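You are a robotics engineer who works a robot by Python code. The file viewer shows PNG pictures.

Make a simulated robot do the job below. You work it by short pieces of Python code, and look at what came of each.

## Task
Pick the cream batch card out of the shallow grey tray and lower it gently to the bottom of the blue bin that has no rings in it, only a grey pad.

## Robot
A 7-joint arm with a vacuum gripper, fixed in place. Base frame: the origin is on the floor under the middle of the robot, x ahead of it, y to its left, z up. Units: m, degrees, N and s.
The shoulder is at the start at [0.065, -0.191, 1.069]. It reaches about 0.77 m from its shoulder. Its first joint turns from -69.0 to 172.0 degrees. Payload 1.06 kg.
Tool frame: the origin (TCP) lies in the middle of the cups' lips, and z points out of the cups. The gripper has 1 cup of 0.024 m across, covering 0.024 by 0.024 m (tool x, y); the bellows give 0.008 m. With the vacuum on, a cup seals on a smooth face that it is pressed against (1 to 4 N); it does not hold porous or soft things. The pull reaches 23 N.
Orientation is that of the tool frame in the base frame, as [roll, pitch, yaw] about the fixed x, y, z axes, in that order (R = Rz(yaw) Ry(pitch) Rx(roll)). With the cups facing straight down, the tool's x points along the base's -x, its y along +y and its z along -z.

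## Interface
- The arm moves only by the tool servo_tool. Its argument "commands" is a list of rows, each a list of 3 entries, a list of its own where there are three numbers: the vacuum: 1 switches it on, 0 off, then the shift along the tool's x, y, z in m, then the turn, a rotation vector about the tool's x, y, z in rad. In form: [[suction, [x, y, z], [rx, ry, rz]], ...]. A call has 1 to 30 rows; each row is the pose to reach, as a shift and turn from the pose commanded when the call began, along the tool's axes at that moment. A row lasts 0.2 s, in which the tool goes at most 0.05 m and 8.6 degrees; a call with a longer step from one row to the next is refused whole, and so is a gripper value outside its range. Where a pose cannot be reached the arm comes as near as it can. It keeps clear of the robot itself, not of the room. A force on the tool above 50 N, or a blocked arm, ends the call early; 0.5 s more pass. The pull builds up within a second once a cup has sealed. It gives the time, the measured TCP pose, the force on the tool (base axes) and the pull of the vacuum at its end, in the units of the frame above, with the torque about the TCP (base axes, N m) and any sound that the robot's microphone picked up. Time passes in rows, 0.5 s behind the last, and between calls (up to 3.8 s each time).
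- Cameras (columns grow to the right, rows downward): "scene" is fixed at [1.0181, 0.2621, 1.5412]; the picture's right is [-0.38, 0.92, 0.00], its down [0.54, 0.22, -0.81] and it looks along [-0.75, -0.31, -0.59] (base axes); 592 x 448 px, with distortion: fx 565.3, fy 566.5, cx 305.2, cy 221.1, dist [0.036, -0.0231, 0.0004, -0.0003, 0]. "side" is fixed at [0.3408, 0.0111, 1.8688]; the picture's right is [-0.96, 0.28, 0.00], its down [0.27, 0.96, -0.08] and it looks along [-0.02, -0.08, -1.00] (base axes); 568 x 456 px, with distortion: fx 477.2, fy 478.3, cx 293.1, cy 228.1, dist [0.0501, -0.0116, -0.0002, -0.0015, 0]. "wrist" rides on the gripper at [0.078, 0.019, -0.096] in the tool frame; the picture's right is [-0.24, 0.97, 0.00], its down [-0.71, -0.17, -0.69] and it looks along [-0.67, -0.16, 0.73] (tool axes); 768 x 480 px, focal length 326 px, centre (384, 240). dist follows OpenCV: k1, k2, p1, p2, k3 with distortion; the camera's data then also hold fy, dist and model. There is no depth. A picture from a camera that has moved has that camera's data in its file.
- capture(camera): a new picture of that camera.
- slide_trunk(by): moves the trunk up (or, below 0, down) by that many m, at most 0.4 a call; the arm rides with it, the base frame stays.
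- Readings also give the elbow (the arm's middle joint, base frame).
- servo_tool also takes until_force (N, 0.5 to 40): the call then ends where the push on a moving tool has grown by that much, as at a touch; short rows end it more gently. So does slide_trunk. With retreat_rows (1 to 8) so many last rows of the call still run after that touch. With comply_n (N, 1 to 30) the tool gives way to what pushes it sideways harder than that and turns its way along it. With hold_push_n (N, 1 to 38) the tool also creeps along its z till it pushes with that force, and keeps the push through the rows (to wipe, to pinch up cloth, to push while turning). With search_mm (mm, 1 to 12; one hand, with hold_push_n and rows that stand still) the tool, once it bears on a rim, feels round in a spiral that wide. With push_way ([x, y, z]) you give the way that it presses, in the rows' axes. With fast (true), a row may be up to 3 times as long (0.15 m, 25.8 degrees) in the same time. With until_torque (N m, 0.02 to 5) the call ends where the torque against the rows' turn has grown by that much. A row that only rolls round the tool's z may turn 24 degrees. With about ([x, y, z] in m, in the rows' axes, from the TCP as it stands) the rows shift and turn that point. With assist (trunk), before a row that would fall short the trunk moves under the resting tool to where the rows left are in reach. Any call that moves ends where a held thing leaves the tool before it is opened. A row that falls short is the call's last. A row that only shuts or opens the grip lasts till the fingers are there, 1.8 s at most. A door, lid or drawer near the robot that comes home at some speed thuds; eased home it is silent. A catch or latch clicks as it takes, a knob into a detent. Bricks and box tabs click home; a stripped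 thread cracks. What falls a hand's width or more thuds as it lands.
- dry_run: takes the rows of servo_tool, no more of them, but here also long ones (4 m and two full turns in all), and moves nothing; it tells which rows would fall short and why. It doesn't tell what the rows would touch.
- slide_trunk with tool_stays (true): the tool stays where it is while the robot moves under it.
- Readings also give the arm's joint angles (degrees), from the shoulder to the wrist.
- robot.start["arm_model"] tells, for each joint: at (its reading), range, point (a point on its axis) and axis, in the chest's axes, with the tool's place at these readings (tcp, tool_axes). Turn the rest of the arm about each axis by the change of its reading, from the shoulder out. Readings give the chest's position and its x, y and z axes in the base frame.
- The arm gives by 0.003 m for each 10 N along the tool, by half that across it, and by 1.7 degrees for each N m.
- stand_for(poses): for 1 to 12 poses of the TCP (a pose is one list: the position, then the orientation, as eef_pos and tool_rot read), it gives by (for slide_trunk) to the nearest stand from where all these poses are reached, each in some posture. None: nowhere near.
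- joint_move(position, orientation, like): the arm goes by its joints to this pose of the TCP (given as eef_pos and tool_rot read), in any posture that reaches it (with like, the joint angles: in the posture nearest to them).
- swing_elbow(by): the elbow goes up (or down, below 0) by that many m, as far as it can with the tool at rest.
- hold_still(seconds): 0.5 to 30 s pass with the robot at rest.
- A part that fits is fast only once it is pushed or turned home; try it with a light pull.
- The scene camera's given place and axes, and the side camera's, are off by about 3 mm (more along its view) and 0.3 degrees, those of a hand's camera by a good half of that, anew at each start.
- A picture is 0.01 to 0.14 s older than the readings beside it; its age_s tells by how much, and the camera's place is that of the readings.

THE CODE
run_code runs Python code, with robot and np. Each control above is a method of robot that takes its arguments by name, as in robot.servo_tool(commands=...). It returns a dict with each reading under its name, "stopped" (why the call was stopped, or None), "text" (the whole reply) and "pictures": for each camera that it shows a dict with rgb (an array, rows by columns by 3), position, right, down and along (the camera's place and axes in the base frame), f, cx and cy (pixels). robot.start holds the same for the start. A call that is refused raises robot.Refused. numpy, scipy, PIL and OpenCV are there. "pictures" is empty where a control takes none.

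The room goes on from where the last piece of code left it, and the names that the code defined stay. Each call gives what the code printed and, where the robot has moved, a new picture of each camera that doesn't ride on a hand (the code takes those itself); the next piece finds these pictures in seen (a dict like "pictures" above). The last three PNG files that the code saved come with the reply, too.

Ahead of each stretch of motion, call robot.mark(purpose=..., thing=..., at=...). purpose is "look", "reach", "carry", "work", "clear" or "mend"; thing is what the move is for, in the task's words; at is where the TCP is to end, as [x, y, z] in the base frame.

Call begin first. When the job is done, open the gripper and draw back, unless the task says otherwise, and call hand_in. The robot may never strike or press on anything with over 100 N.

Request:
begin()

```text
The code runs in /workdir/runs/start0.
clock: 0.0
eef_pos: [0.1734, -0.2146, 1.2182]
tool_rot: [179.9, 0.0, -180.0]
force: [-0.4, 0.0, -0.2]
torque: [0.0, -0.02, 0.01]
pull: 0.0
joint angles: [38.5, 125.2, 45.0, 112.2, -29.6, 115.2, -130.7]
elbow: [0.0531, -0.4262, 1.2569]
trunk travel left (down, up): [-0.364, 0.128]
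chest position: [0.0473, 0.0002, 1.0779]
chest axes: [[0.8783, -0.0002, -0.4781], [0.0002, 1.0, 0.0], [0.4781, -0.0001, 0.8783]]
at 0 s; pictures: scene, side
```

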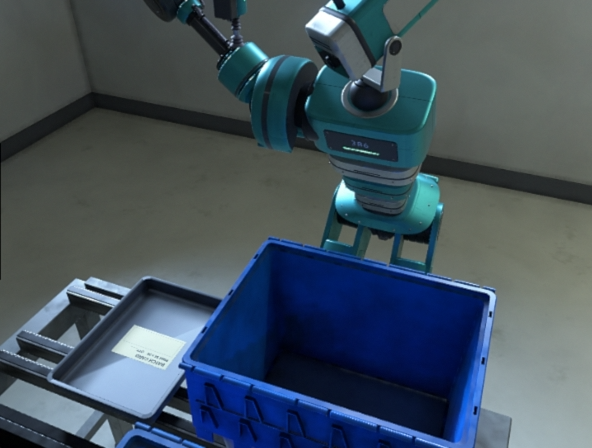

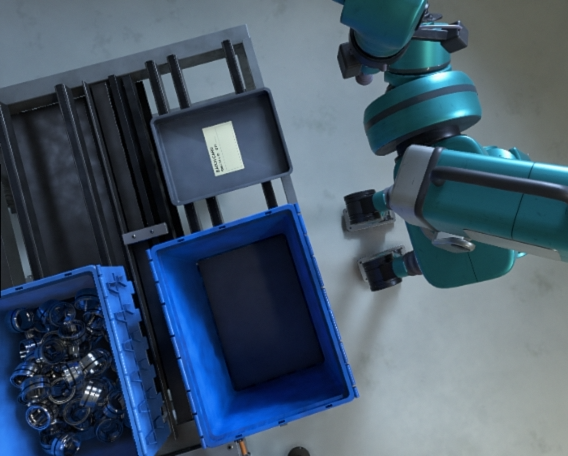

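```python
from PIL import Image
import cv2
s=robot.start
print({k:v for k,v in s.items() if k not in('pictures',)})
for k,p in s['pictures'].items():
    print(k,{a:b for a,b in p.items() if a!='rgb'})
P=s['pictures']
w=robot.capture(camera='wrist')['pictures']['wrist']
print({a:b for a,b in w.items() if a!='rgb'})
Image.fromarray(w['rgb']).save('wrist.png')
Image.fromarray(P['scene']['rgb']).resize((592*2,448*2),Image.LANCZOS).save('scene.png')
Image.fromarray(P['side']['rgb']).resize((568*2,456*2),Image.LANCZOS).save('side.png')
```

```text
{'stopped': None, 'text': 'clock: 0.0\neef_pos: [0.1734, -0.2146, 1.2182]\ntool_rot: [179.9, 0.0, -180.0]\nforce: [-0.4, 0.0, -0.2]\ntorque: [0.0, -0.02, 0.01]\npull: 0.0\njoint angles: [38.5, 125.2, 45.0, 112.2, -29.6, 115.2, -130.7]\nelbow: [0.0531, -0.4262, 1.2569]\ntrunk travel left (down, up): [-0.364, 0.128]\nchest position: [0.0473, 0.0002, 1.0779]\nchest axes: [[0.8783, -0.0002, -0.4781], [0.0002, 1.0, 0.0], [0.4781, -0.0001, 0.8783]]', 'clock': 0.0, 'eef_pos': [0.1734, -0.2146, 1.2182], 'tool_rot': [179.9, 0.0, -180.0], 'force': [-0.4, 0.0, -0.2], 'torque': [0.0, -0.02, 0.01], 'pull': 0.0, 'joint angles': [38.5, 125.2, 45.0, 112.2, -29.6, 115.2, -130.7], 'elbow': [0.0531, -0.4262, 1.2569], 'trunk travel left (down, up)': [-0.364, 0.128], 'chest position': [0.0473, 0.0002, 1.0779], 'chest axes': [[0.8783, -0.0002, -0.4781], [0.0002, 1.0, 0.0], [0.4781, -0.0001, 0.8783]], 'arm_model': {'at': [38.55, 125.2, 45.02, 112.23, -29.57, 115.16, -130.66], 'range': [[-66.0, 170.0], [-23.0, 147.0], [-147.0, 147.0], [2.0, 144.0], [-164.0, 164.0], [-115.0, 115.0], [-172.0, 172.0]], 'point': [[0.02, -0.1244, 0.0], [0.02, -0.1914, 0.0], [-0.0125, -0.2654, 0.0408], [-0.0828, -0.4262, 0.1616], [-0.0623, -0.3823, 0.2417], [-0.0423, -0.2136, 0.3443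], [-0.016, -0.2136, 0.296]], 'axis': [[0.0, -1.0, 0.0], [-0.7821, 0.0, -0.6232], [-0.3592, -0.8172, 0.4508], [-0.9132, 0.4074, 0.0109], [0.3141, 0.6866, 0.6557], [-0.6661, 0.6515, -0.3631], [0.4787, 0.0002, -0.878]], 'slides': [False, False, False, False, False, False, False], 'tcp': [0.0453, -0.2136, 0.1836], 'tool_axes': [[-0.878, 0.0, -0.4787], [-0.0001, 1.0, 0.0001], [0.4787, 0.0002, -0.878]]}}
scene {'position': array([1.0181, 0.2621, 1.5412]), 'right': array([-0.3803,  0.9249,  0.    ]), 'down': array([ 0.5431,  0.2233, -0.8094]), 'along': array([-0.7486, -0.3078, -0.5873]), 'f': 565.3, 'cx': 305.2, 'cy': 221.1, 'fy': 566.5, 'dist': array([ 0.036 , -0.0231,  0.0004, -0.0003,  0.    ]), 'model': 'radial', 'age_s': 0.077}
wrist {'position': array([ 0.0953, -0.1947,  1.3116]), 'right': array([ 0.2355,  0.9719, -0.    ]), 'down': array([ 0.7069, -0.1713,  0.6862]), 'along': array([ 0.6669, -0.1615, -0.7273]), 'f': 326.3, 'cx': 384.0, 'cy': 240.0, 'age_s': 0.034}
side {'position': array([0.3408, 0.0111, 1.8688]), 'right': array([-0.9613,  0.2755,  0.    ]), 'down': array([ 0.2746,  0.9581, -0.0813]), 'along': array([-0.0224, -0.0782, -0.9967]), 'f': 477.2, 'cx': 293.1, 'cy': 228.1, 'fy': 478.3, 'dist': array([ 0.0501, -0.0116, -0.0002, -0.0015,  0.    ]), 'model': 'radial', 'age_s': 0.034}
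{'position': array([ 0.0953, -0.1947,  1.3116]), 'right': array([ 0.2355,  0.9719, -0.    ]), 'down': array([ 0.7069, -0.1713,  0.6862]), 'along': array([ 0.6669, -0.1615, -0.7273]), 'f': 326.3, 'cx': 384.0, 'cy': 240.0, 'age_s': 0.034}
at 0 s; pictures: wrist.png, scene.png, side.png
```

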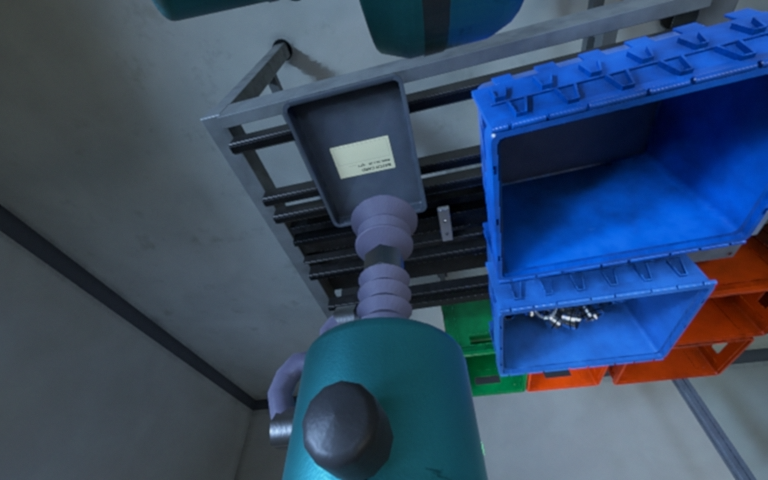

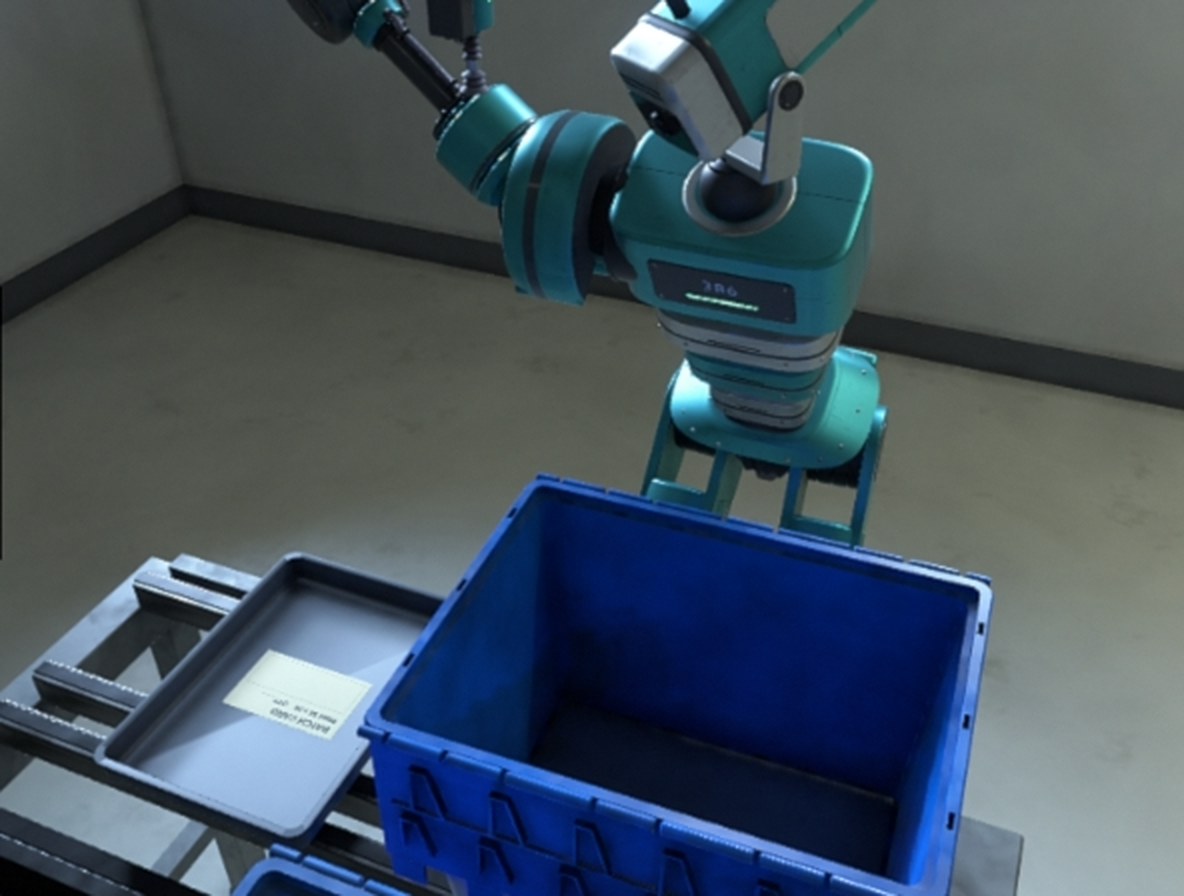

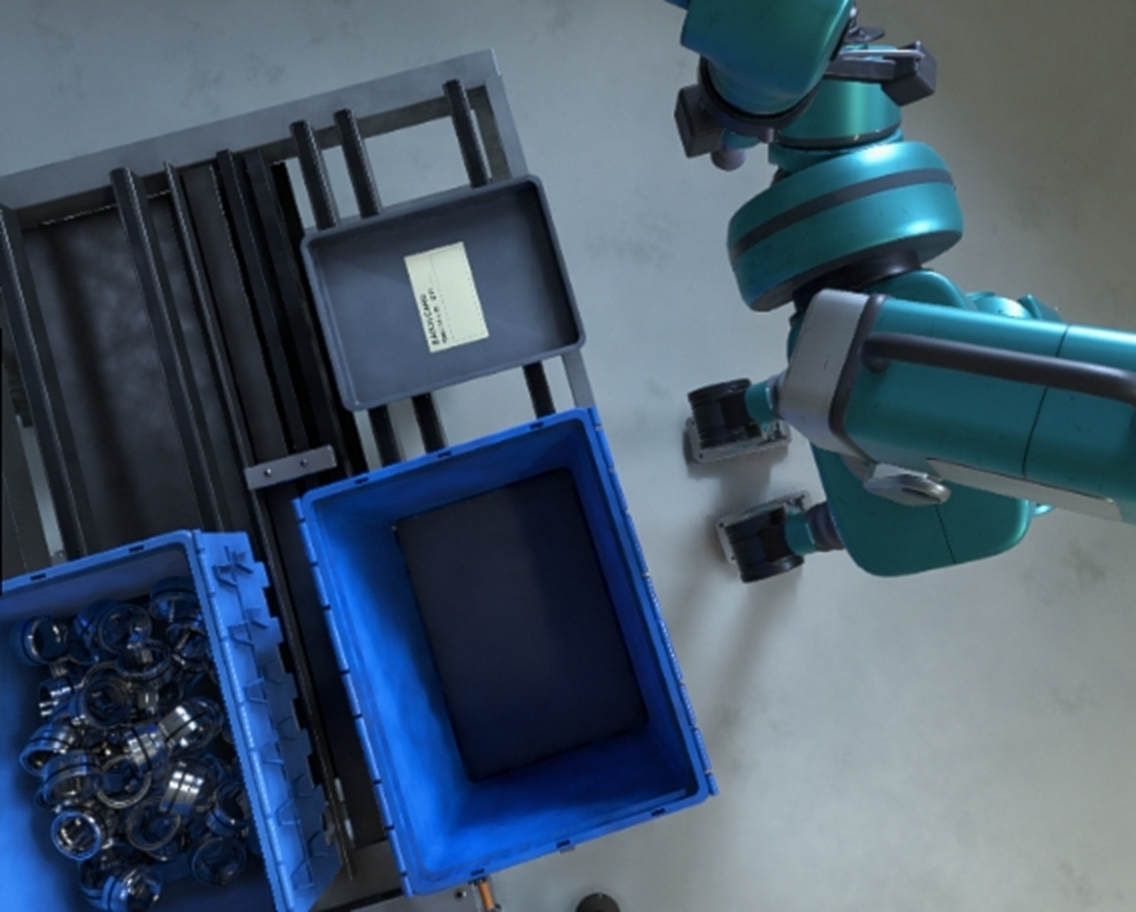

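```python
P=dict(P); P['wrist']=w
def ray(p,uv):
    fy=p.get('fy',p['f'])
    K=np.array([[p['f'],0,p['cx']],[0,fy,p['cy']],[0,0,1.]])
    d=np.array(p.get('dist',np.zeros(5)),float)
    x,y=cv2.undistortPoints(np.array([[uv]],float),K,d)[0,0]
    r=x*np.array(p['right'])+y*np.array(p['down'])+np.array(p['along'])
    return np.array(p['position']),r/np.linalg.norm(r)
def proj(p,X):
    X=np.array(X,float)-p['position']
    c=np.array([X@p['right'],X@p['down'],X@p['along']])
    fy=p.get('fy',p['f'])
    K=np.array([[p['f'],0,p['cx']],[0,fy,p['cy']],[0,0,1.]])
    d=np.array(p.get('dist',np.zeros(5)),float)
    return cv2.projectPoints(c[None],np.zeros(3),np.zeros(3),K,d)[0][0,0]
def tri(obs):
    A=np.zeros((3,3));b=np.zeros(3);rs=[]
    for p,uv in obs:
        o,r=ray(p,uv);M=np.eye(3)-np.outer(r,r);A+=M;b+=M@o;rs.append((o,M))
    X=np.linalg.solve(A,b)
    return X,[round(float(np.linalg.norm(M@(X-o))),4) for o,M in rs]
def onz(p,uv,z):
    o,r=ray(p,uv);return o+r*(z-o[2])/r[2]
def crop(p,x0,y0,x1,y1,sc,name=None,gain=1):
    a=np.clip(p['rgb'][y0:y1,x0:x1].astype(float)*gain,0,255).astype(np.uint8)
    im=Image.fromarray(a).resize(((x1-x0)*sc,(y1-y0)*sc),Image.BICUBIC)
    if name: im.save(name)
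    return im
def quad(p,box):
    x0,y0,x1,y1=box
    a=p['rgb'][y0:y1,x0:x1].astype(float)
    sc=8
    a=cv2.resize(a,None,fx=sc,fy=sc,interpolation=cv2.INTER_CUBIC)
    m=((a[...,1]-a[...,2]>-8)&(a[...,1]>130)).astype(np.uint8)
    cs,_=cv2.findContours(m,cv2.RETR_EXTERNAL,cv2.CHAIN_APPROX_NONE)
    c=max(cs,key=cv2.contourArea)
    h=cv2.convexHull(c)
    q=cv2.approxPolyDP(h,25,True)[:,0]
    return (q+0.5)/sc-0.5+[x0,y0]
print(quad(P['scene'],(100,315,195,380)))
print(quad(P['side'],(190,110,255,185)))
print(quad(P['wrist'],(320,125,405,190)))
crop(P['scene'],30,260,230,430,6,'a.png')
crop(P['side'],140,75,310,220,6,'b.png')
crop(P['wrist'],270,70,450,240,6,'c.png')
```

```text
[[112.0625 350.3125]
 [134.1875 325.0625]
 [183.9375 342.6875]
 [163.6875 368.3125]]
[[230.4375 120.6875]
 [243.5625 166.6875]
 [215.8125 175.3125]
 [201.8125 129.0625]]
[[387.3125 135.5625]
 [394.0625 166.9375]
 [340.6875 177.4375]
 [330.3125 148.0625]]
at 0 s; pictures: a.png, b.png, c.png
```

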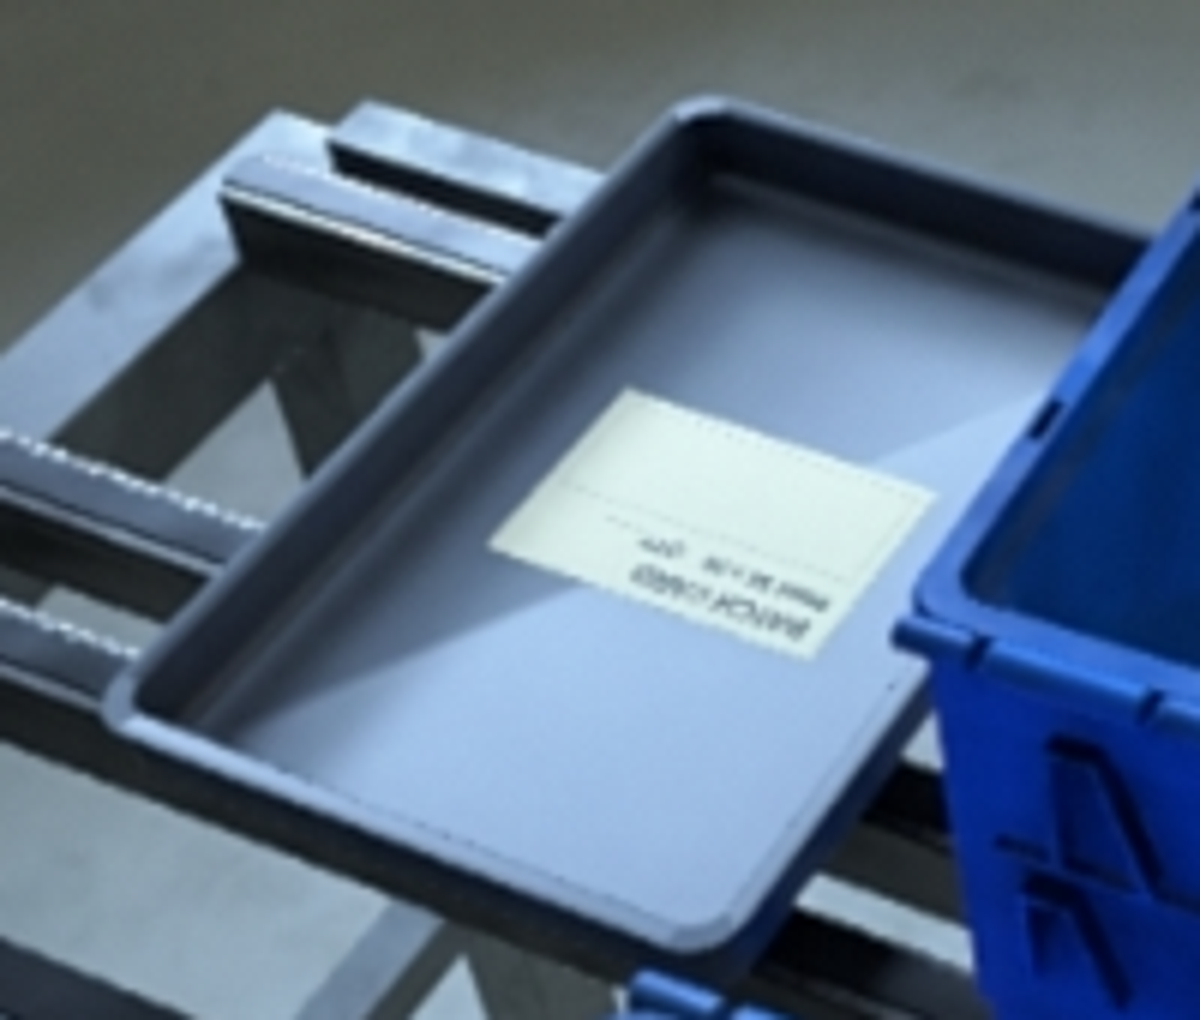

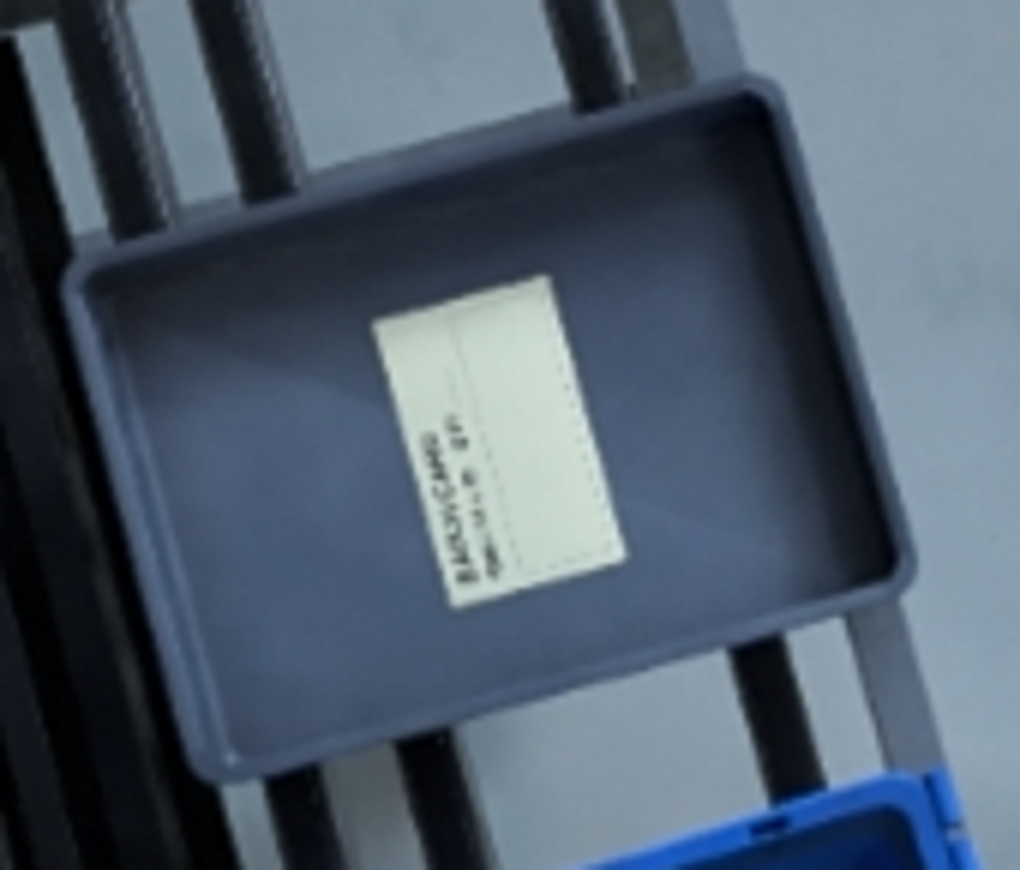

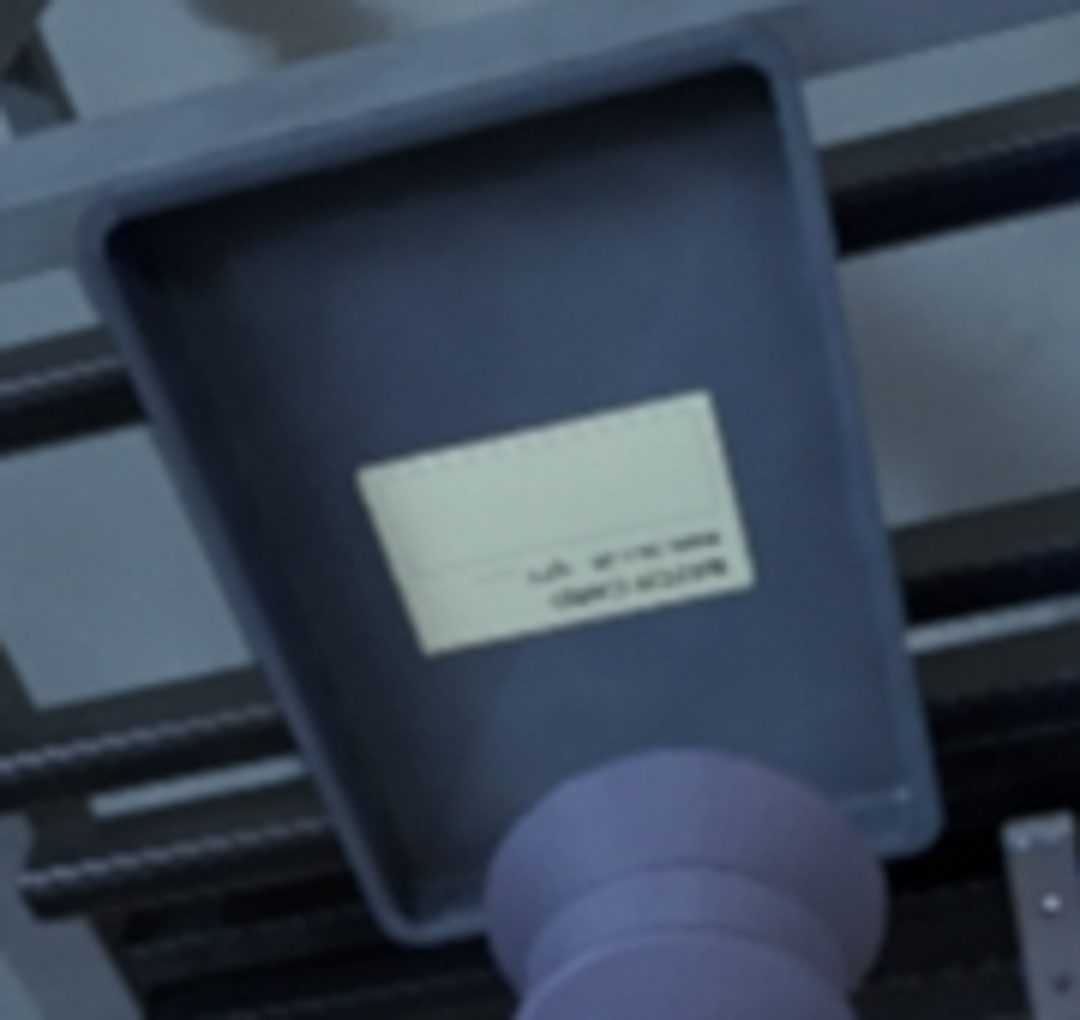

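```python
S,D,W=P['scene'],P['side'],P['wrist']
def cp(x0,y0,sc,u,v): return (x0+(u+.5)/sc-.5,y0+(v+.5)/sc-.5)
sa=lambda u,v:cp(30,260,6,u,v); sb=lambda u,v:cp(140,75,6,u,v); sc_=lambda u,v:cp(270,70,6,u,v)
cs=[(sa(627,388),sb(548,273),sc_(356,470)),(sa(938,494),sb(628,558),sc_(708,390)),(sa(809,661),sb(452,610),sc_(756,586)),(sa(487,545),sb(371,322),sc_(427,657))]
C=[]
for a,b,c in cs:
    X,e=tri([(S,a),(D,b),(W,c)]);C.append(X);print(X.round(4),e, tri([(S,a),(D,b)])[0].round(4), tri([(S,a),(W,c)])[0].round(4))
C=np.array(C);print(C.mean(0),[np.linalg.norm(C[i]-C[i-1]) for i in range(4)])
print('tray')
for a,b,c in [(sa(700,100),sb(770,82),sc_(88,205)),(sa(110,715),sb(70,270),sc_(400,935)),(sa(715,945),sb(205,778),sc_(935,845))]:
    print(tri([(S,a),(D,b),(W,c)]))
crop(S,170,225,510,448,4,'a.png',1.8)
crop(D,135,195,370,456,4,'b.png',1.8)
crop(W,460,0,768,300,4,'c.png',1.5)
```

```text
[ 0.3888 -0.3854  0.678 ] [0.0047, 0.0045, 0.0006] [ 0.3881 -0.3861  0.6764] [ 0.3883 -0.383   0.678 ]
[ 0.3895 -0.2591  0.6777] [0.0038, 0.0043, 0.0008] [ 0.3888 -0.2601  0.676 ] [ 0.3892 -0.257   0.6776]
[ 0.4661 -0.2583  0.6799] [0.0039, 0.0036, 0.0006] [ 0.4656 -0.2587  0.6786] [ 0.4657 -0.2565  0.6798]
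[ 0.4658 -0.3845  0.6805] [0.0056, 0.0046, 0.0012] [ 0.465  -0.385   0.6785] [ 0.4651 -0.3821  0.6804]
[ 0.42754917 -0.32181609  0.67902949] [np.float64(0.07700688153768559), np.float64(0.1262163598751703), np.float64(0.07662062682761862), np.float64(0.12616451480544227)]
tray
(array([ 0.27624988, -0.42919657,  0.70191772]), [0.0037, 0.0054, 0.0017])
(array([ 0.57658644, -0.43147621,  0.70241079]), [0.0059, 0.0045, 0.0015])
(array([ 0.57794243, -0.21160991,  0.70715372]), [0.0055, 0.0047, 0.0014])
at 0 s; pictures: a.png, b.png, c.png
```

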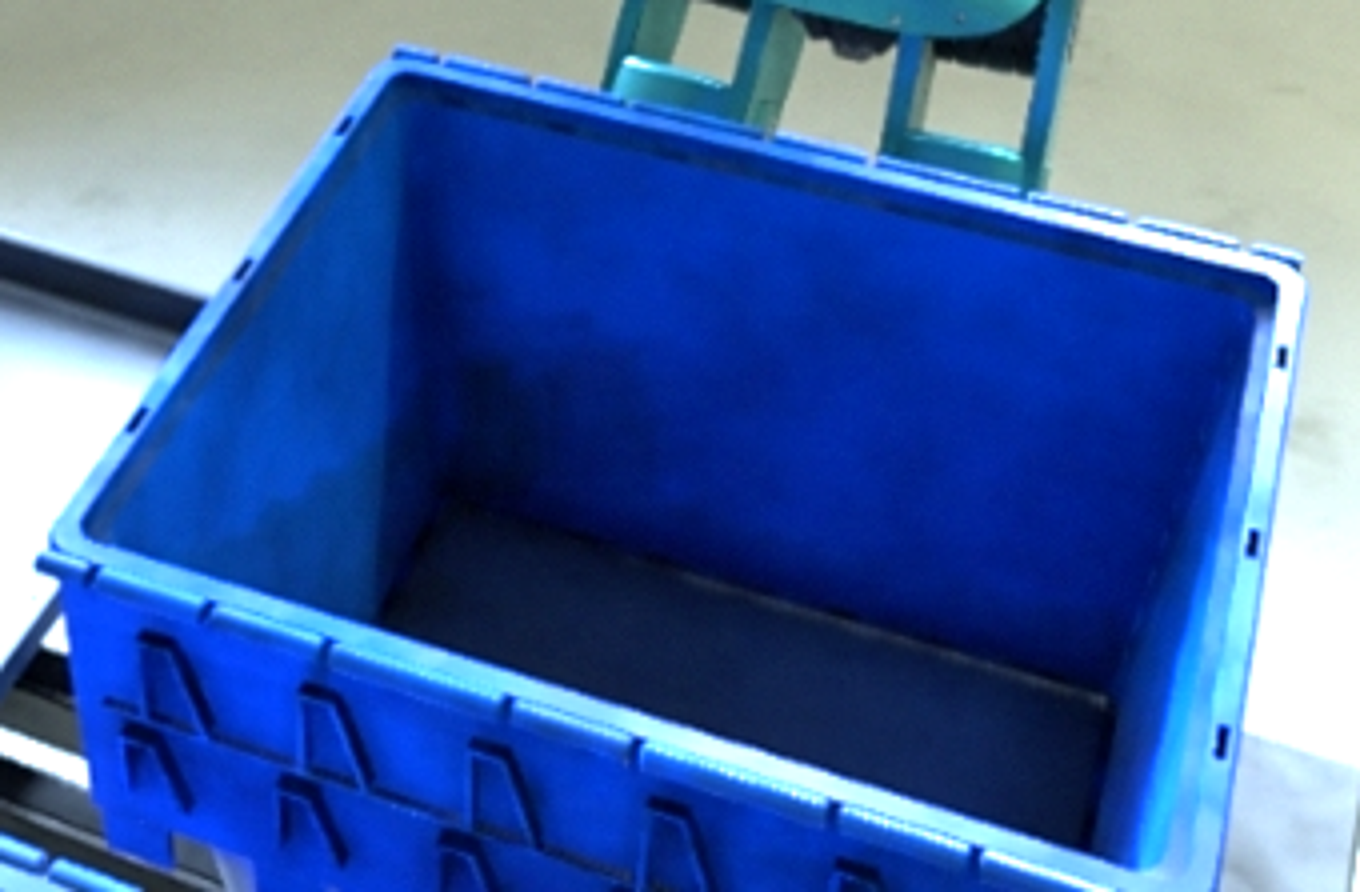

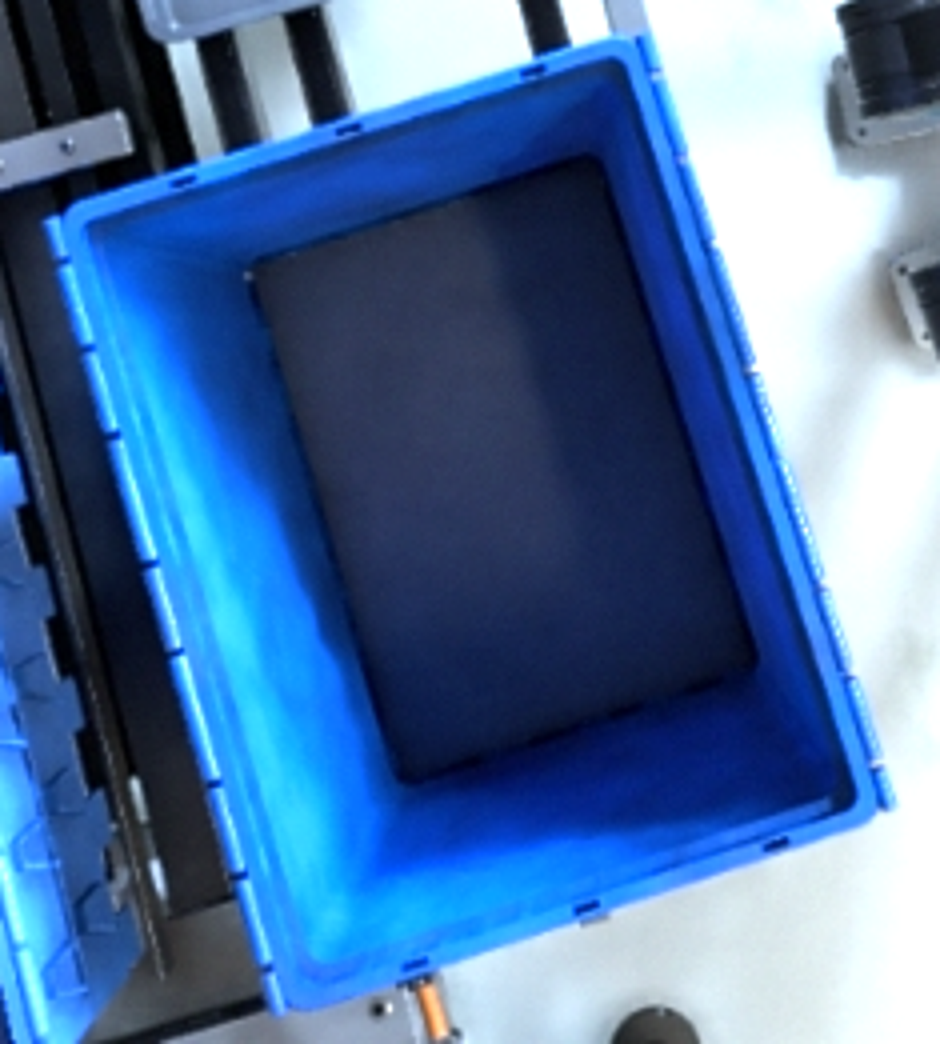

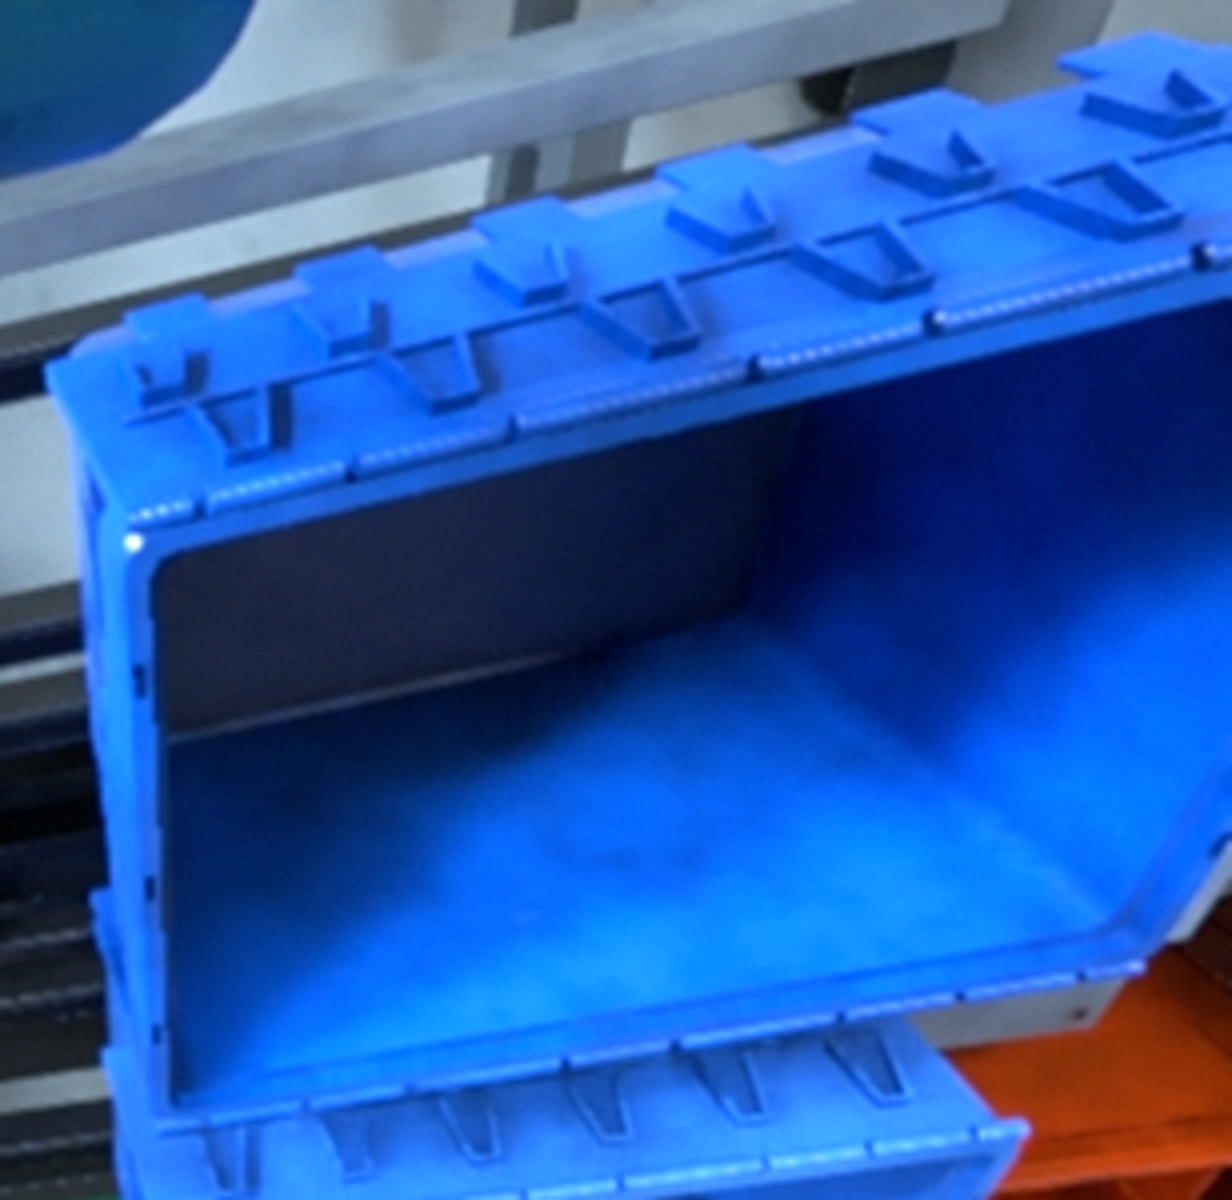

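```python
sa=lambda u,v:cp(170,225,4,u,v); sb=lambda u,v:cp(135,195,4,u,v); sc_=lambda u,v:cp(460,0,4,u,v)
print('slots')
for a,b,c in [(sa(344,125),sb(533,71),sc_(139,679)),(sa(242,270),sb(348,130),sc_(151,889)),(sa(137,420),sb(183,181),sc_(159,1033))]:
    print(tri([(S,a),(D,b),(W,c)]))
for a,b in [(sa(1283,356),sb(776,845)),(sa(1253,542),sb(587,907)),(sa(1222,741),sb(414,965))]:
    print(tri([(S,a),(D,b)]))
print('inner rim')
print(tri([(S,sa(398,74)),(D,sb(618,58)),(W,sc_(160,565))]))
print(tri([(S,sa(85,530)),(D,sb(92,228)),(W,sc_(177,1098))]))
print(tri([(S,sa(1274,285)),(D,sb(856,805))]))
print(tri([(W,sc_(1125,945)),(D,sb(305,985))]))
print('pad')
print(tri([(S,sa(445,497)),(D,sb(598,156))]))
print(tri([(S,sa(1108,700)),(D,sb(756,665))]))
print(tri([(W,sc_(745,603)),(D,sb(405,782))]))
for uv in [(598,156),(756,665),(405,782),(252,267)]: print(onz(D,sb(*uv),0.69))
```

```text
slots
(array([ 0.35803971, -0.10428624,  0.92397165]), [0.0029, 0.0029, 0.0])
(array([ 0.45418065, -0.10110349,  0.92440343]), [0.0026, 0.0029, 0.0003])
(array([ 0.53871969, -0.09860566,  0.92410947]), [0.0026, 0.0035, 0.001])
(array([0.34737148, 0.28565176, 0.92532807]), [0.0024, 0.0024])
(array([0.44206494, 0.28806839, 0.92488693]), [0.0024, 0.0024])
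(array([0.52791619, 0.29032029, 0.92559934]), [0.0024, 0.0024])
inner rim
(array([ 0.31649267, -0.09819345,  0.92407593]), [0.0028, 0.0034, 0.0009])
(array([ 0.58824703, -0.08968303,  0.92129957]), [0.0019, 0.0027, 0.0008])
(array([0.30537036, 0.27829332, 0.92238618]), [0.0015, 0.0015])
(array([0.58072783, 0.28360002, 0.921679  ]), [0.0006, 0.0006])
pad
(array([ 0.33839001, -0.07223038,  0.68271851]), [0.0028, 0.0028])
(array([0.3310162 , 0.25184558, 0.68134525]), [0.0026, 0.0026])
(array([0.55151017, 0.25867435, 0.68385115]), [0.0039, 0.0039])
[ 0.33944055 -0.07434586  0.69      ]
[0.33174592 0.24751487 0.69      ]
[0.55305571 0.25460036 0.69      ]
[ 0.5623508  -0.06730816  0.69      ]
at 0 s; pictures: none, as the robot has not moved
```

```python
from scipy.spatial.transform import Rotation as Ro
crop(D,325,0,495,110,6,'a.png',1.5)
crop(S,130,0,330,160,5,'b.png',1.8)
for uv in [(467,30),(466,46),(447,52),(460,21)]: print('cam',onz(D,uv,1.32))
for uv in [(338,46),(343,78),(360,74)]: print('box',onz(D,uv,1.30))
print(robot.stand_for(poses=[[0.427,-0.321,0.679,180,0,180],[0.447,0.09,0.683,180,0,180],[0.44,-0.1,0.98,180,0,180]]))
def rows_for(cur_p,cur_R,poses,suc):
    out=[]
    for i,(p,R) in enumerate(poses):
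        sv=suc[i] if hasattr(suc,'__len__') else suc
        out.append([int(sv),(cur_R.T@(np.array(p)-cur_p)).tolist(),Ro.from_matrix(cur_R.T@R).as_rotvec().tolist()])
    return out
Rd=lambda yaw:Ro.from_euler('xyz',[180,0,yaw],degrees=True).as_matrix()
p0=np.array(s['eef_pos']);R0=Rd(180)
r=robot.dry_run(commands=rows_for(p0,R0,[([0.35,-0.3,1.1],R0),([0.427,-0.321,0.679],R0),([0.427,-0.3,0.98],R0),([0.447,0.09,0.98],R0),([0.447,0.09,0.683],R0)],0))
print(r)
```

```text
cam [ 0.06685751 -0.20003355  1.32      ]
cam [ 0.07361562 -0.18198619  1.32      ]
cam [ 0.0969794  -0.18142835  1.32      ]
cam [ 0.0715272  -0.21274271  1.32      ]
box [ 0.21348701 -0.23299422  1.3       ]
box [ 0.2188215  -0.19304855  1.3       ]
box [ 0.19749359 -0.19204614  1.3       ]
{'stopped': None, 'text': 'by: -0.1', 'by': -0.1, 'pictures': {}}
{'stopped': None, 'text': 'would fall short: row 4, 5 (row 4: joint 2 at its end (1 is at the shoulder); short by 0.173 m and 0.0 degrees; another posture of the arm reaches the last pose; with assist the robot looks for a place from which the rows are in reach)', 'would fall short': 'row 4, 5 (row 4: joint 2 at its end (1 is at the shoulder); short by 0.173 m and 0.0 degrees; another posture of the arm reaches the last pose; with assist the robot looks for a place from which the rows are in reach)', 'pictures': {}}
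at 0 s; pictures: scene, side, a.png, b.png
```

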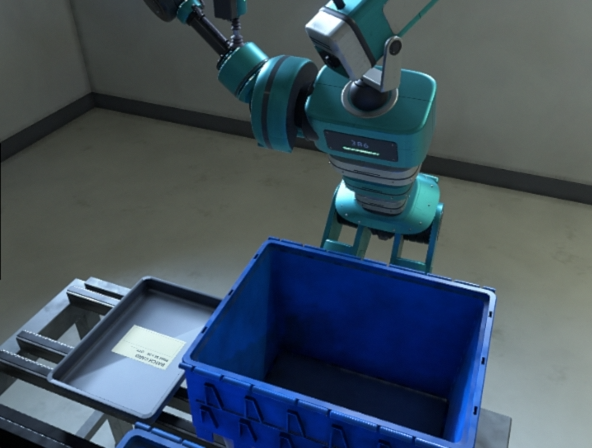

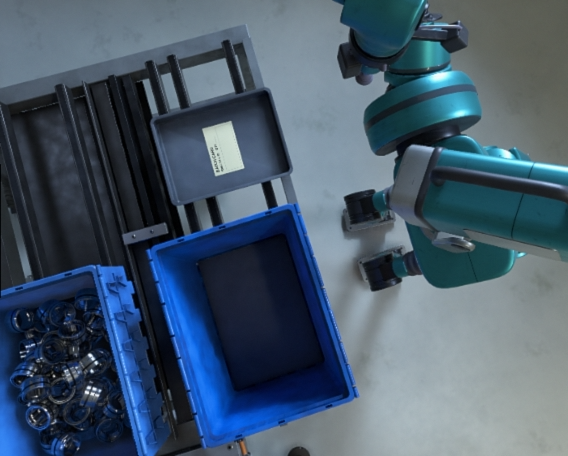

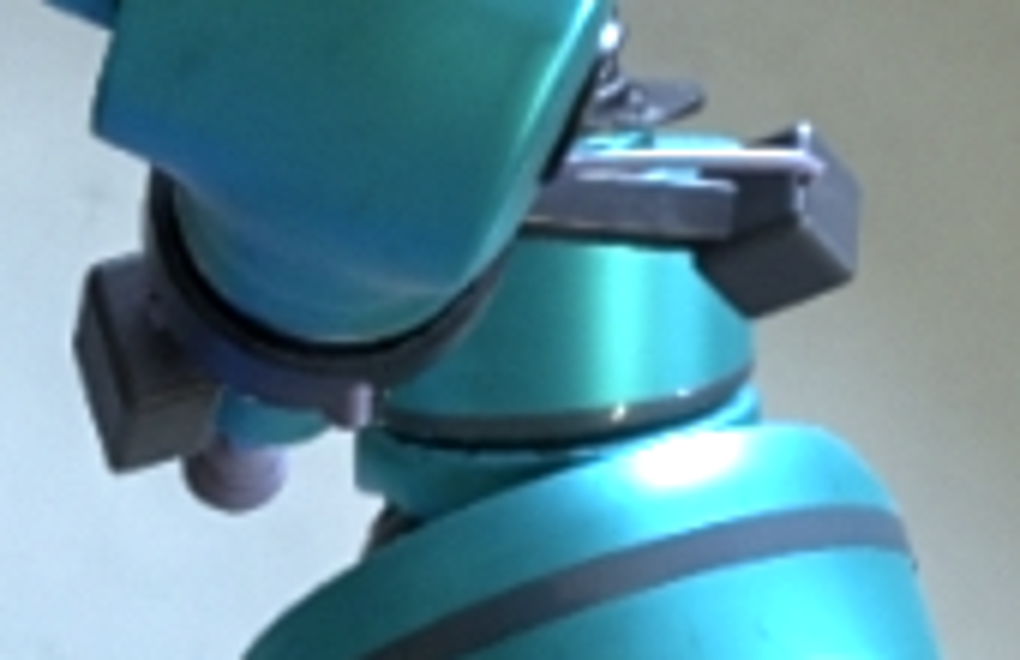

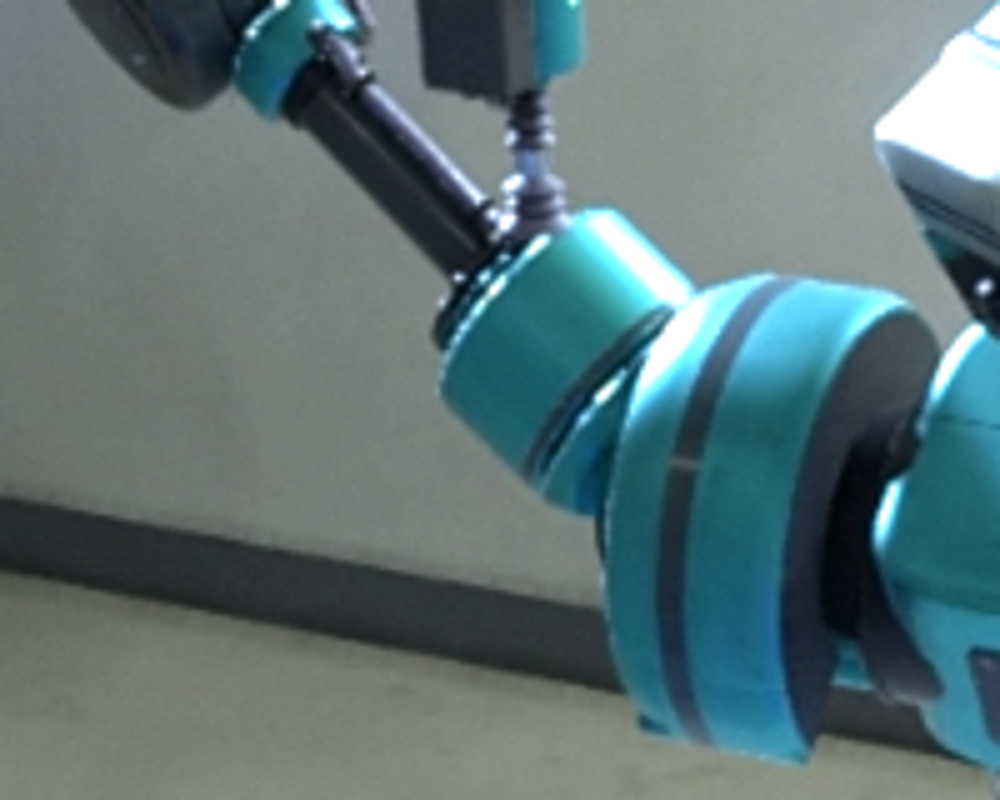

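```python
from scipy.optimize import least_squares
am=s['arm_model'];q0=np.array(am['at']);pts=np.array(am['point']);axs=np.array(am['axis']);rng=np.array(am['range'])
axs=axs/np.linalg.norm(axs,axis=1)[:,None]
chest=(np.array(s['chest position']),np.array(s['chest axes']).T)
def fk(q,ch=None):
    cp_,cR=ch or chest
    R=np.eye(3);t=np.zeros(3);J=[];A=[]
    for i in range(7):
        J.append(R@pts[i]+t);A.append(R@axs[i])
        Ri=Ro.from_rotvec(axs[i]*np.radians(q[i]-q0[i])).as_matrix()
        t=t+R@(pts[i]-Ri@pts[i]);R=R@Ri
    return cp_+cR@(R@am['tcp']+t), cR@R@np.array(am['tool_axes']).T, cp_+np.array(J)@cR.T, np.array(A)@cR.T
print(fk(q0)[:3])
def ik(p,R,qi,j1=None,ch=None):
    def f(q):
        a,b,J,_=fk(q,ch)
        e=[*(a-p),*(0.2*Ro.from_matrix(b@R.T).as_rotvec())]
        if j1 is not None: e.append((q[0]-j1)*0.002)
        return np.array(e)
    r=least_squares(f,np.clip(qi,rng[:,0]+.1,rng[:,1]-.1),bounds=(rng[:,0],rng[:,1]),x_scale=50)
    return r.x,np.linalg.norm(r.fun)
rimc=np.array([[0.3165,-0.098,0.924],[0.588,-0.090,0.924],[0.581,0.284,0.924],[0.305,0.278,0.924]])
rim=np.concatenate([np.linspace(rimc[i],rimc[(i+1)%4],80) for i in range(4)])
def segd(a,b,Pn=rim):
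    t=np.clip((Pn-a)@(b-a)/((b-a)@(b-a)),0,1);d=np.linalg.norm(Pn-a-t[:,None]*(b-a),axis=1);i=d.argmin();return round(d[i],3),round(t[i],2)
np.set_printoptions(suppress=True,linewidth=200,precision=3)
for tgt in ([0.447,0.09,0.683],[0.45,0.05,0.683],[0.46,0.03,0.683],[0.47,0.06,0.683]):
    print(tgt)
    for j1 in (100,110,120,125,130,135,140):
        best=None
        for j3 in (45,100):
          for j5 in (-90,0,90):
            q,e=ik(np.array(tgt),Rd(180),[j1,0,j3,60,j5,60,0],j1)
            if best is None or e<best[1]-1e-5:best=(q,e)
        q,e=best;J=fk(q)[2]
        print(j1,round(e,4),q.round(0),'elbow',J[3],'fore',segd(J[4],J[5]),'upper',segd(J[1],J[3]))
```

```text
(array([ 0.17482343, -0.21342742,  1.21749795]), array([[-1.00001387e+00,  1.59980000e-04,  6.70450000e-04],
       [ 2.23470000e-04,  1.00000001e+00,  1.92060000e-04],
       [-6.70410000e-04,  1.35640000e-04, -1.00001387e+00]]), array([[ 0.06484112, -0.124204  ,  1.068338  ],
       [ 0.06482772, -0.191204  ,  1.068338  ],
       [ 0.05577465, -0.26520158,  1.11971089],
       [ 0.05175248, -0.4259996 ,  1.25941996],
       [ 0.10806222, -0.38211171,  1.31997074],
       [ 0.17471502, -0.21342597,  1.40052232],
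       [ 0.17472208, -0.2134264 ,  1.3455264 ]]))
[0.447, 0.09, 0.683]
100 0.0 [ 100.    1. -107.   82.   73.  -71.   87.] elbow [ 0.348 -0.166  0.964] fore (np.float64(0.011), np.float64(0.0)) upper (np.float64(0.08), np.float64(1.0))
110 0.0 [ 110.   -3. -120.   83.   84.  -60.   90.] elbow [ 0.359 -0.149  1.009] fore (np.float64(0.044), np.float64(0.0)) upper (np.float64(0.1), np.float64(1.0))
120 0.0 [ 120.  -11. -134.   83.   99.  -46.   89.] elbow [ 0.357 -0.113  1.056] fore (np.float64(0.087), np.float64(0.08)) upper (np.float64(0.133), np.float64(1.0))
125 0.0889 [  94.  -23.   11.    2.  164.   80. -157.] elbow [ 0.33  -0.078  0.976] fore (np.float64(0.057), np.float64(0.0)) upper (np.float64(0.054), np.float64(1.0))
130 0.0962 [  94.  -23.   11.    2.  164.   80. -157.] elbow [ 0.331 -0.078  0.977] fore (np.float64(0.057), np.float64(0.0)) upper (np.float64(0.055), np.float64(1.0))
135 0.1039 [  94.  -23.   11.    2.  164.   81. -157.] elbow [ 0.331 -0.078  0.978] fore (np.float64(0.057), np.float64(0.0)) upper (np.float64(0.056), np.float64(1.0))
140 0.112 [  94.  -23.   11.    2.  164.   81. -157.] elbow [ 0.332 -0.078  0.979] fore (np.float64(0.057), np.float64(0.0)) upper (np.float64(0.058), np.float64(1.0))
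[0.45, 0.05, 0.683]
100 0.0 [ 100.    8. -107.   89.   71.  -71.   87.] elbow [ 0.349 -0.206  0.964] fore (np.float64(0.007), np.float64(0.16)) upper (np.float64(0.116), np.float64(1.0))
110 0.0 [ 110.    4. -120.   89.   80.  -60.   90.] elbow [ 0.362 -0.189  1.009] fore (np.float64(0.023), np.float64(0.18)) upper (np.float64(0.125), np.float64(1.0))
120 0.0 [ 120.   -3. -133.   90.   92.  -47.   91.] elbow [ 0.365 -0.155  1.056] fore (np.float64(0.057), np.float64(0.23)) upper (np.float64(0.144), np.float64(1.0))
125 0.0911 [  94.  -23.    5.    2.  164.   82. -155.] elbow [ 0.33  -0.076  0.979] fore (np.float64(0.057), np.float64(0.0)) upper (np.float64(0.057), np.float64(1.0))
130 0.0982 [  94.  -23.    5.    2.  164.   83. -155.] elbow [ 0.331 -0.076  0.98 ] fore (np.float64(0.057), np.float64(0.0)) upper (np.float64(0.058), np.float64(1.0))
135 0.1056 [  95.  -23.    5.    2.  164.   83. -155.] elbow [ 0.331 -0.076  0.981] fore (np.float64(0.057), np.float64(0.0)) upper (np.float64(0.06), np.float64(1.0))
140 0.1134 [  95.  -23.    6.    2.  164.   83. -155.] elbow [ 0.332 -0.076  0.983] fore (np.float64(0.057), np.float64(0.0)) upper (np.float64(0.061), np.float64(1.0))
[0.46, 0.03, 0.683]
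100 0.0 [ 100.   11. -106.   89.   71.  -71.   84.] elbow [ 0.348 -0.221  0.965] fore (np.float64(0.013), np.float64(0.25)) upper (np.float64(0.13), np.float64(0.96))
110 0.0 [ 110.    7. -119.   90.   80.  -60.   87.] elbow [ 0.362 -0.205  1.009] fore (np.float64(0.013), np.float64(0.27)) upper (np.float64(0.138), np.float64(1.0))
120 0.0 [ 120.    0. -133.   90.   92.  -47.   89.] elbow [ 0.367 -0.171  1.056] fore (np.float64(0.044), np.float64(0.31)) upper (np.float64(0.152), np.float64(1.0))
125 0.0912 [  95.  -21.    5.    2.  164.   83. -157.] elbow [ 0.334 -0.084  0.98 ] fore (np.float64(0.046), np.float64(0.0)) upper (np.float64(0.058), np.float64(1.0))
130 0.0981 [  95.  -21.    5.    2.  164.   83. -157.] elbow [ 0.334 -0.084  0.981] fore (np.float64(0.047), np.float64(0.0)) upper (np.float64(0.059), np.float64(1.0))
135 0.1049 [109. -23. 147.  38.  46.  66. 172.] elbow [ 0.341 -0.088  0.999] fore (np.float64(0.038), np.float64(0.15)) upper (np.float64(0.075), np.float64(1.0))
140 0.1101 [110. -23. 147.  38.  46.  66. 172.] elbow [ 0.342 -0.088  1.001] fore (np.float64(0.038), np.float64(0.17)) upper (np.float64(0.078), np.float64(1.0))
[0.47, 0.06, 0.683]
100 0.0 [ 100.    4. -106.   81.   73.  -71.   82.] elbow [ 0.349 -0.187  0.965] fore (np.float64(0.002), np.float64(0.08)) upper (np.float64(0.099), np.float64(1.0))
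110 0.0 [ 110.    1. -120.   82.   85.  -60.   85.] elbow [ 0.361 -0.17   1.009] fore (np.float64(0.031), np.float64(0.12)) upper (np.float64(0.113), np.float64(1.0))
120 0.0 [ 120.   -7. -135.   82.  100.  -46.   84.] elbow [ 0.362 -0.134  1.056] fore (np.float64(0.07), np.float64(0.19)) upper (np.float64(0.137), np.float64(1.0))
125 0.0797 [  95.  -23.    6.    2.  164.   80. -156.] elbow [ 0.332 -0.076  0.982] fore (np.float64(0.057), np.float64(0.0)) upper (np.float64(0.061), np.float64(1.0))
130 0.0875 [  95.  -23.    6.    2.  164.   80. -156.] elbow [ 0.332 -0.076  0.984] fore (np.float64(0.057), np.float64(0.0)) upper (np.float64(0.062), np.float64(1.0))
135 0.0956 [  95.  -23.    6.    2.  164.   81. -156.] elbow [ 0.332 -0.076  0.985] fore (np.float64(0.057), np.float64(0.0)) upper (np.float64(0.063), np.float64(1.0))
140 0.104 [  96.  -23.    6.    2.  164.   81. -156.] elbow [ 0.333 -0.076  0.986] fore (np.float64(0.057), np.float64(0.0)) upper (np.float64(0.064), np.float64(1.0))
at 0 s; pictures: none, as the robot has not moved
```

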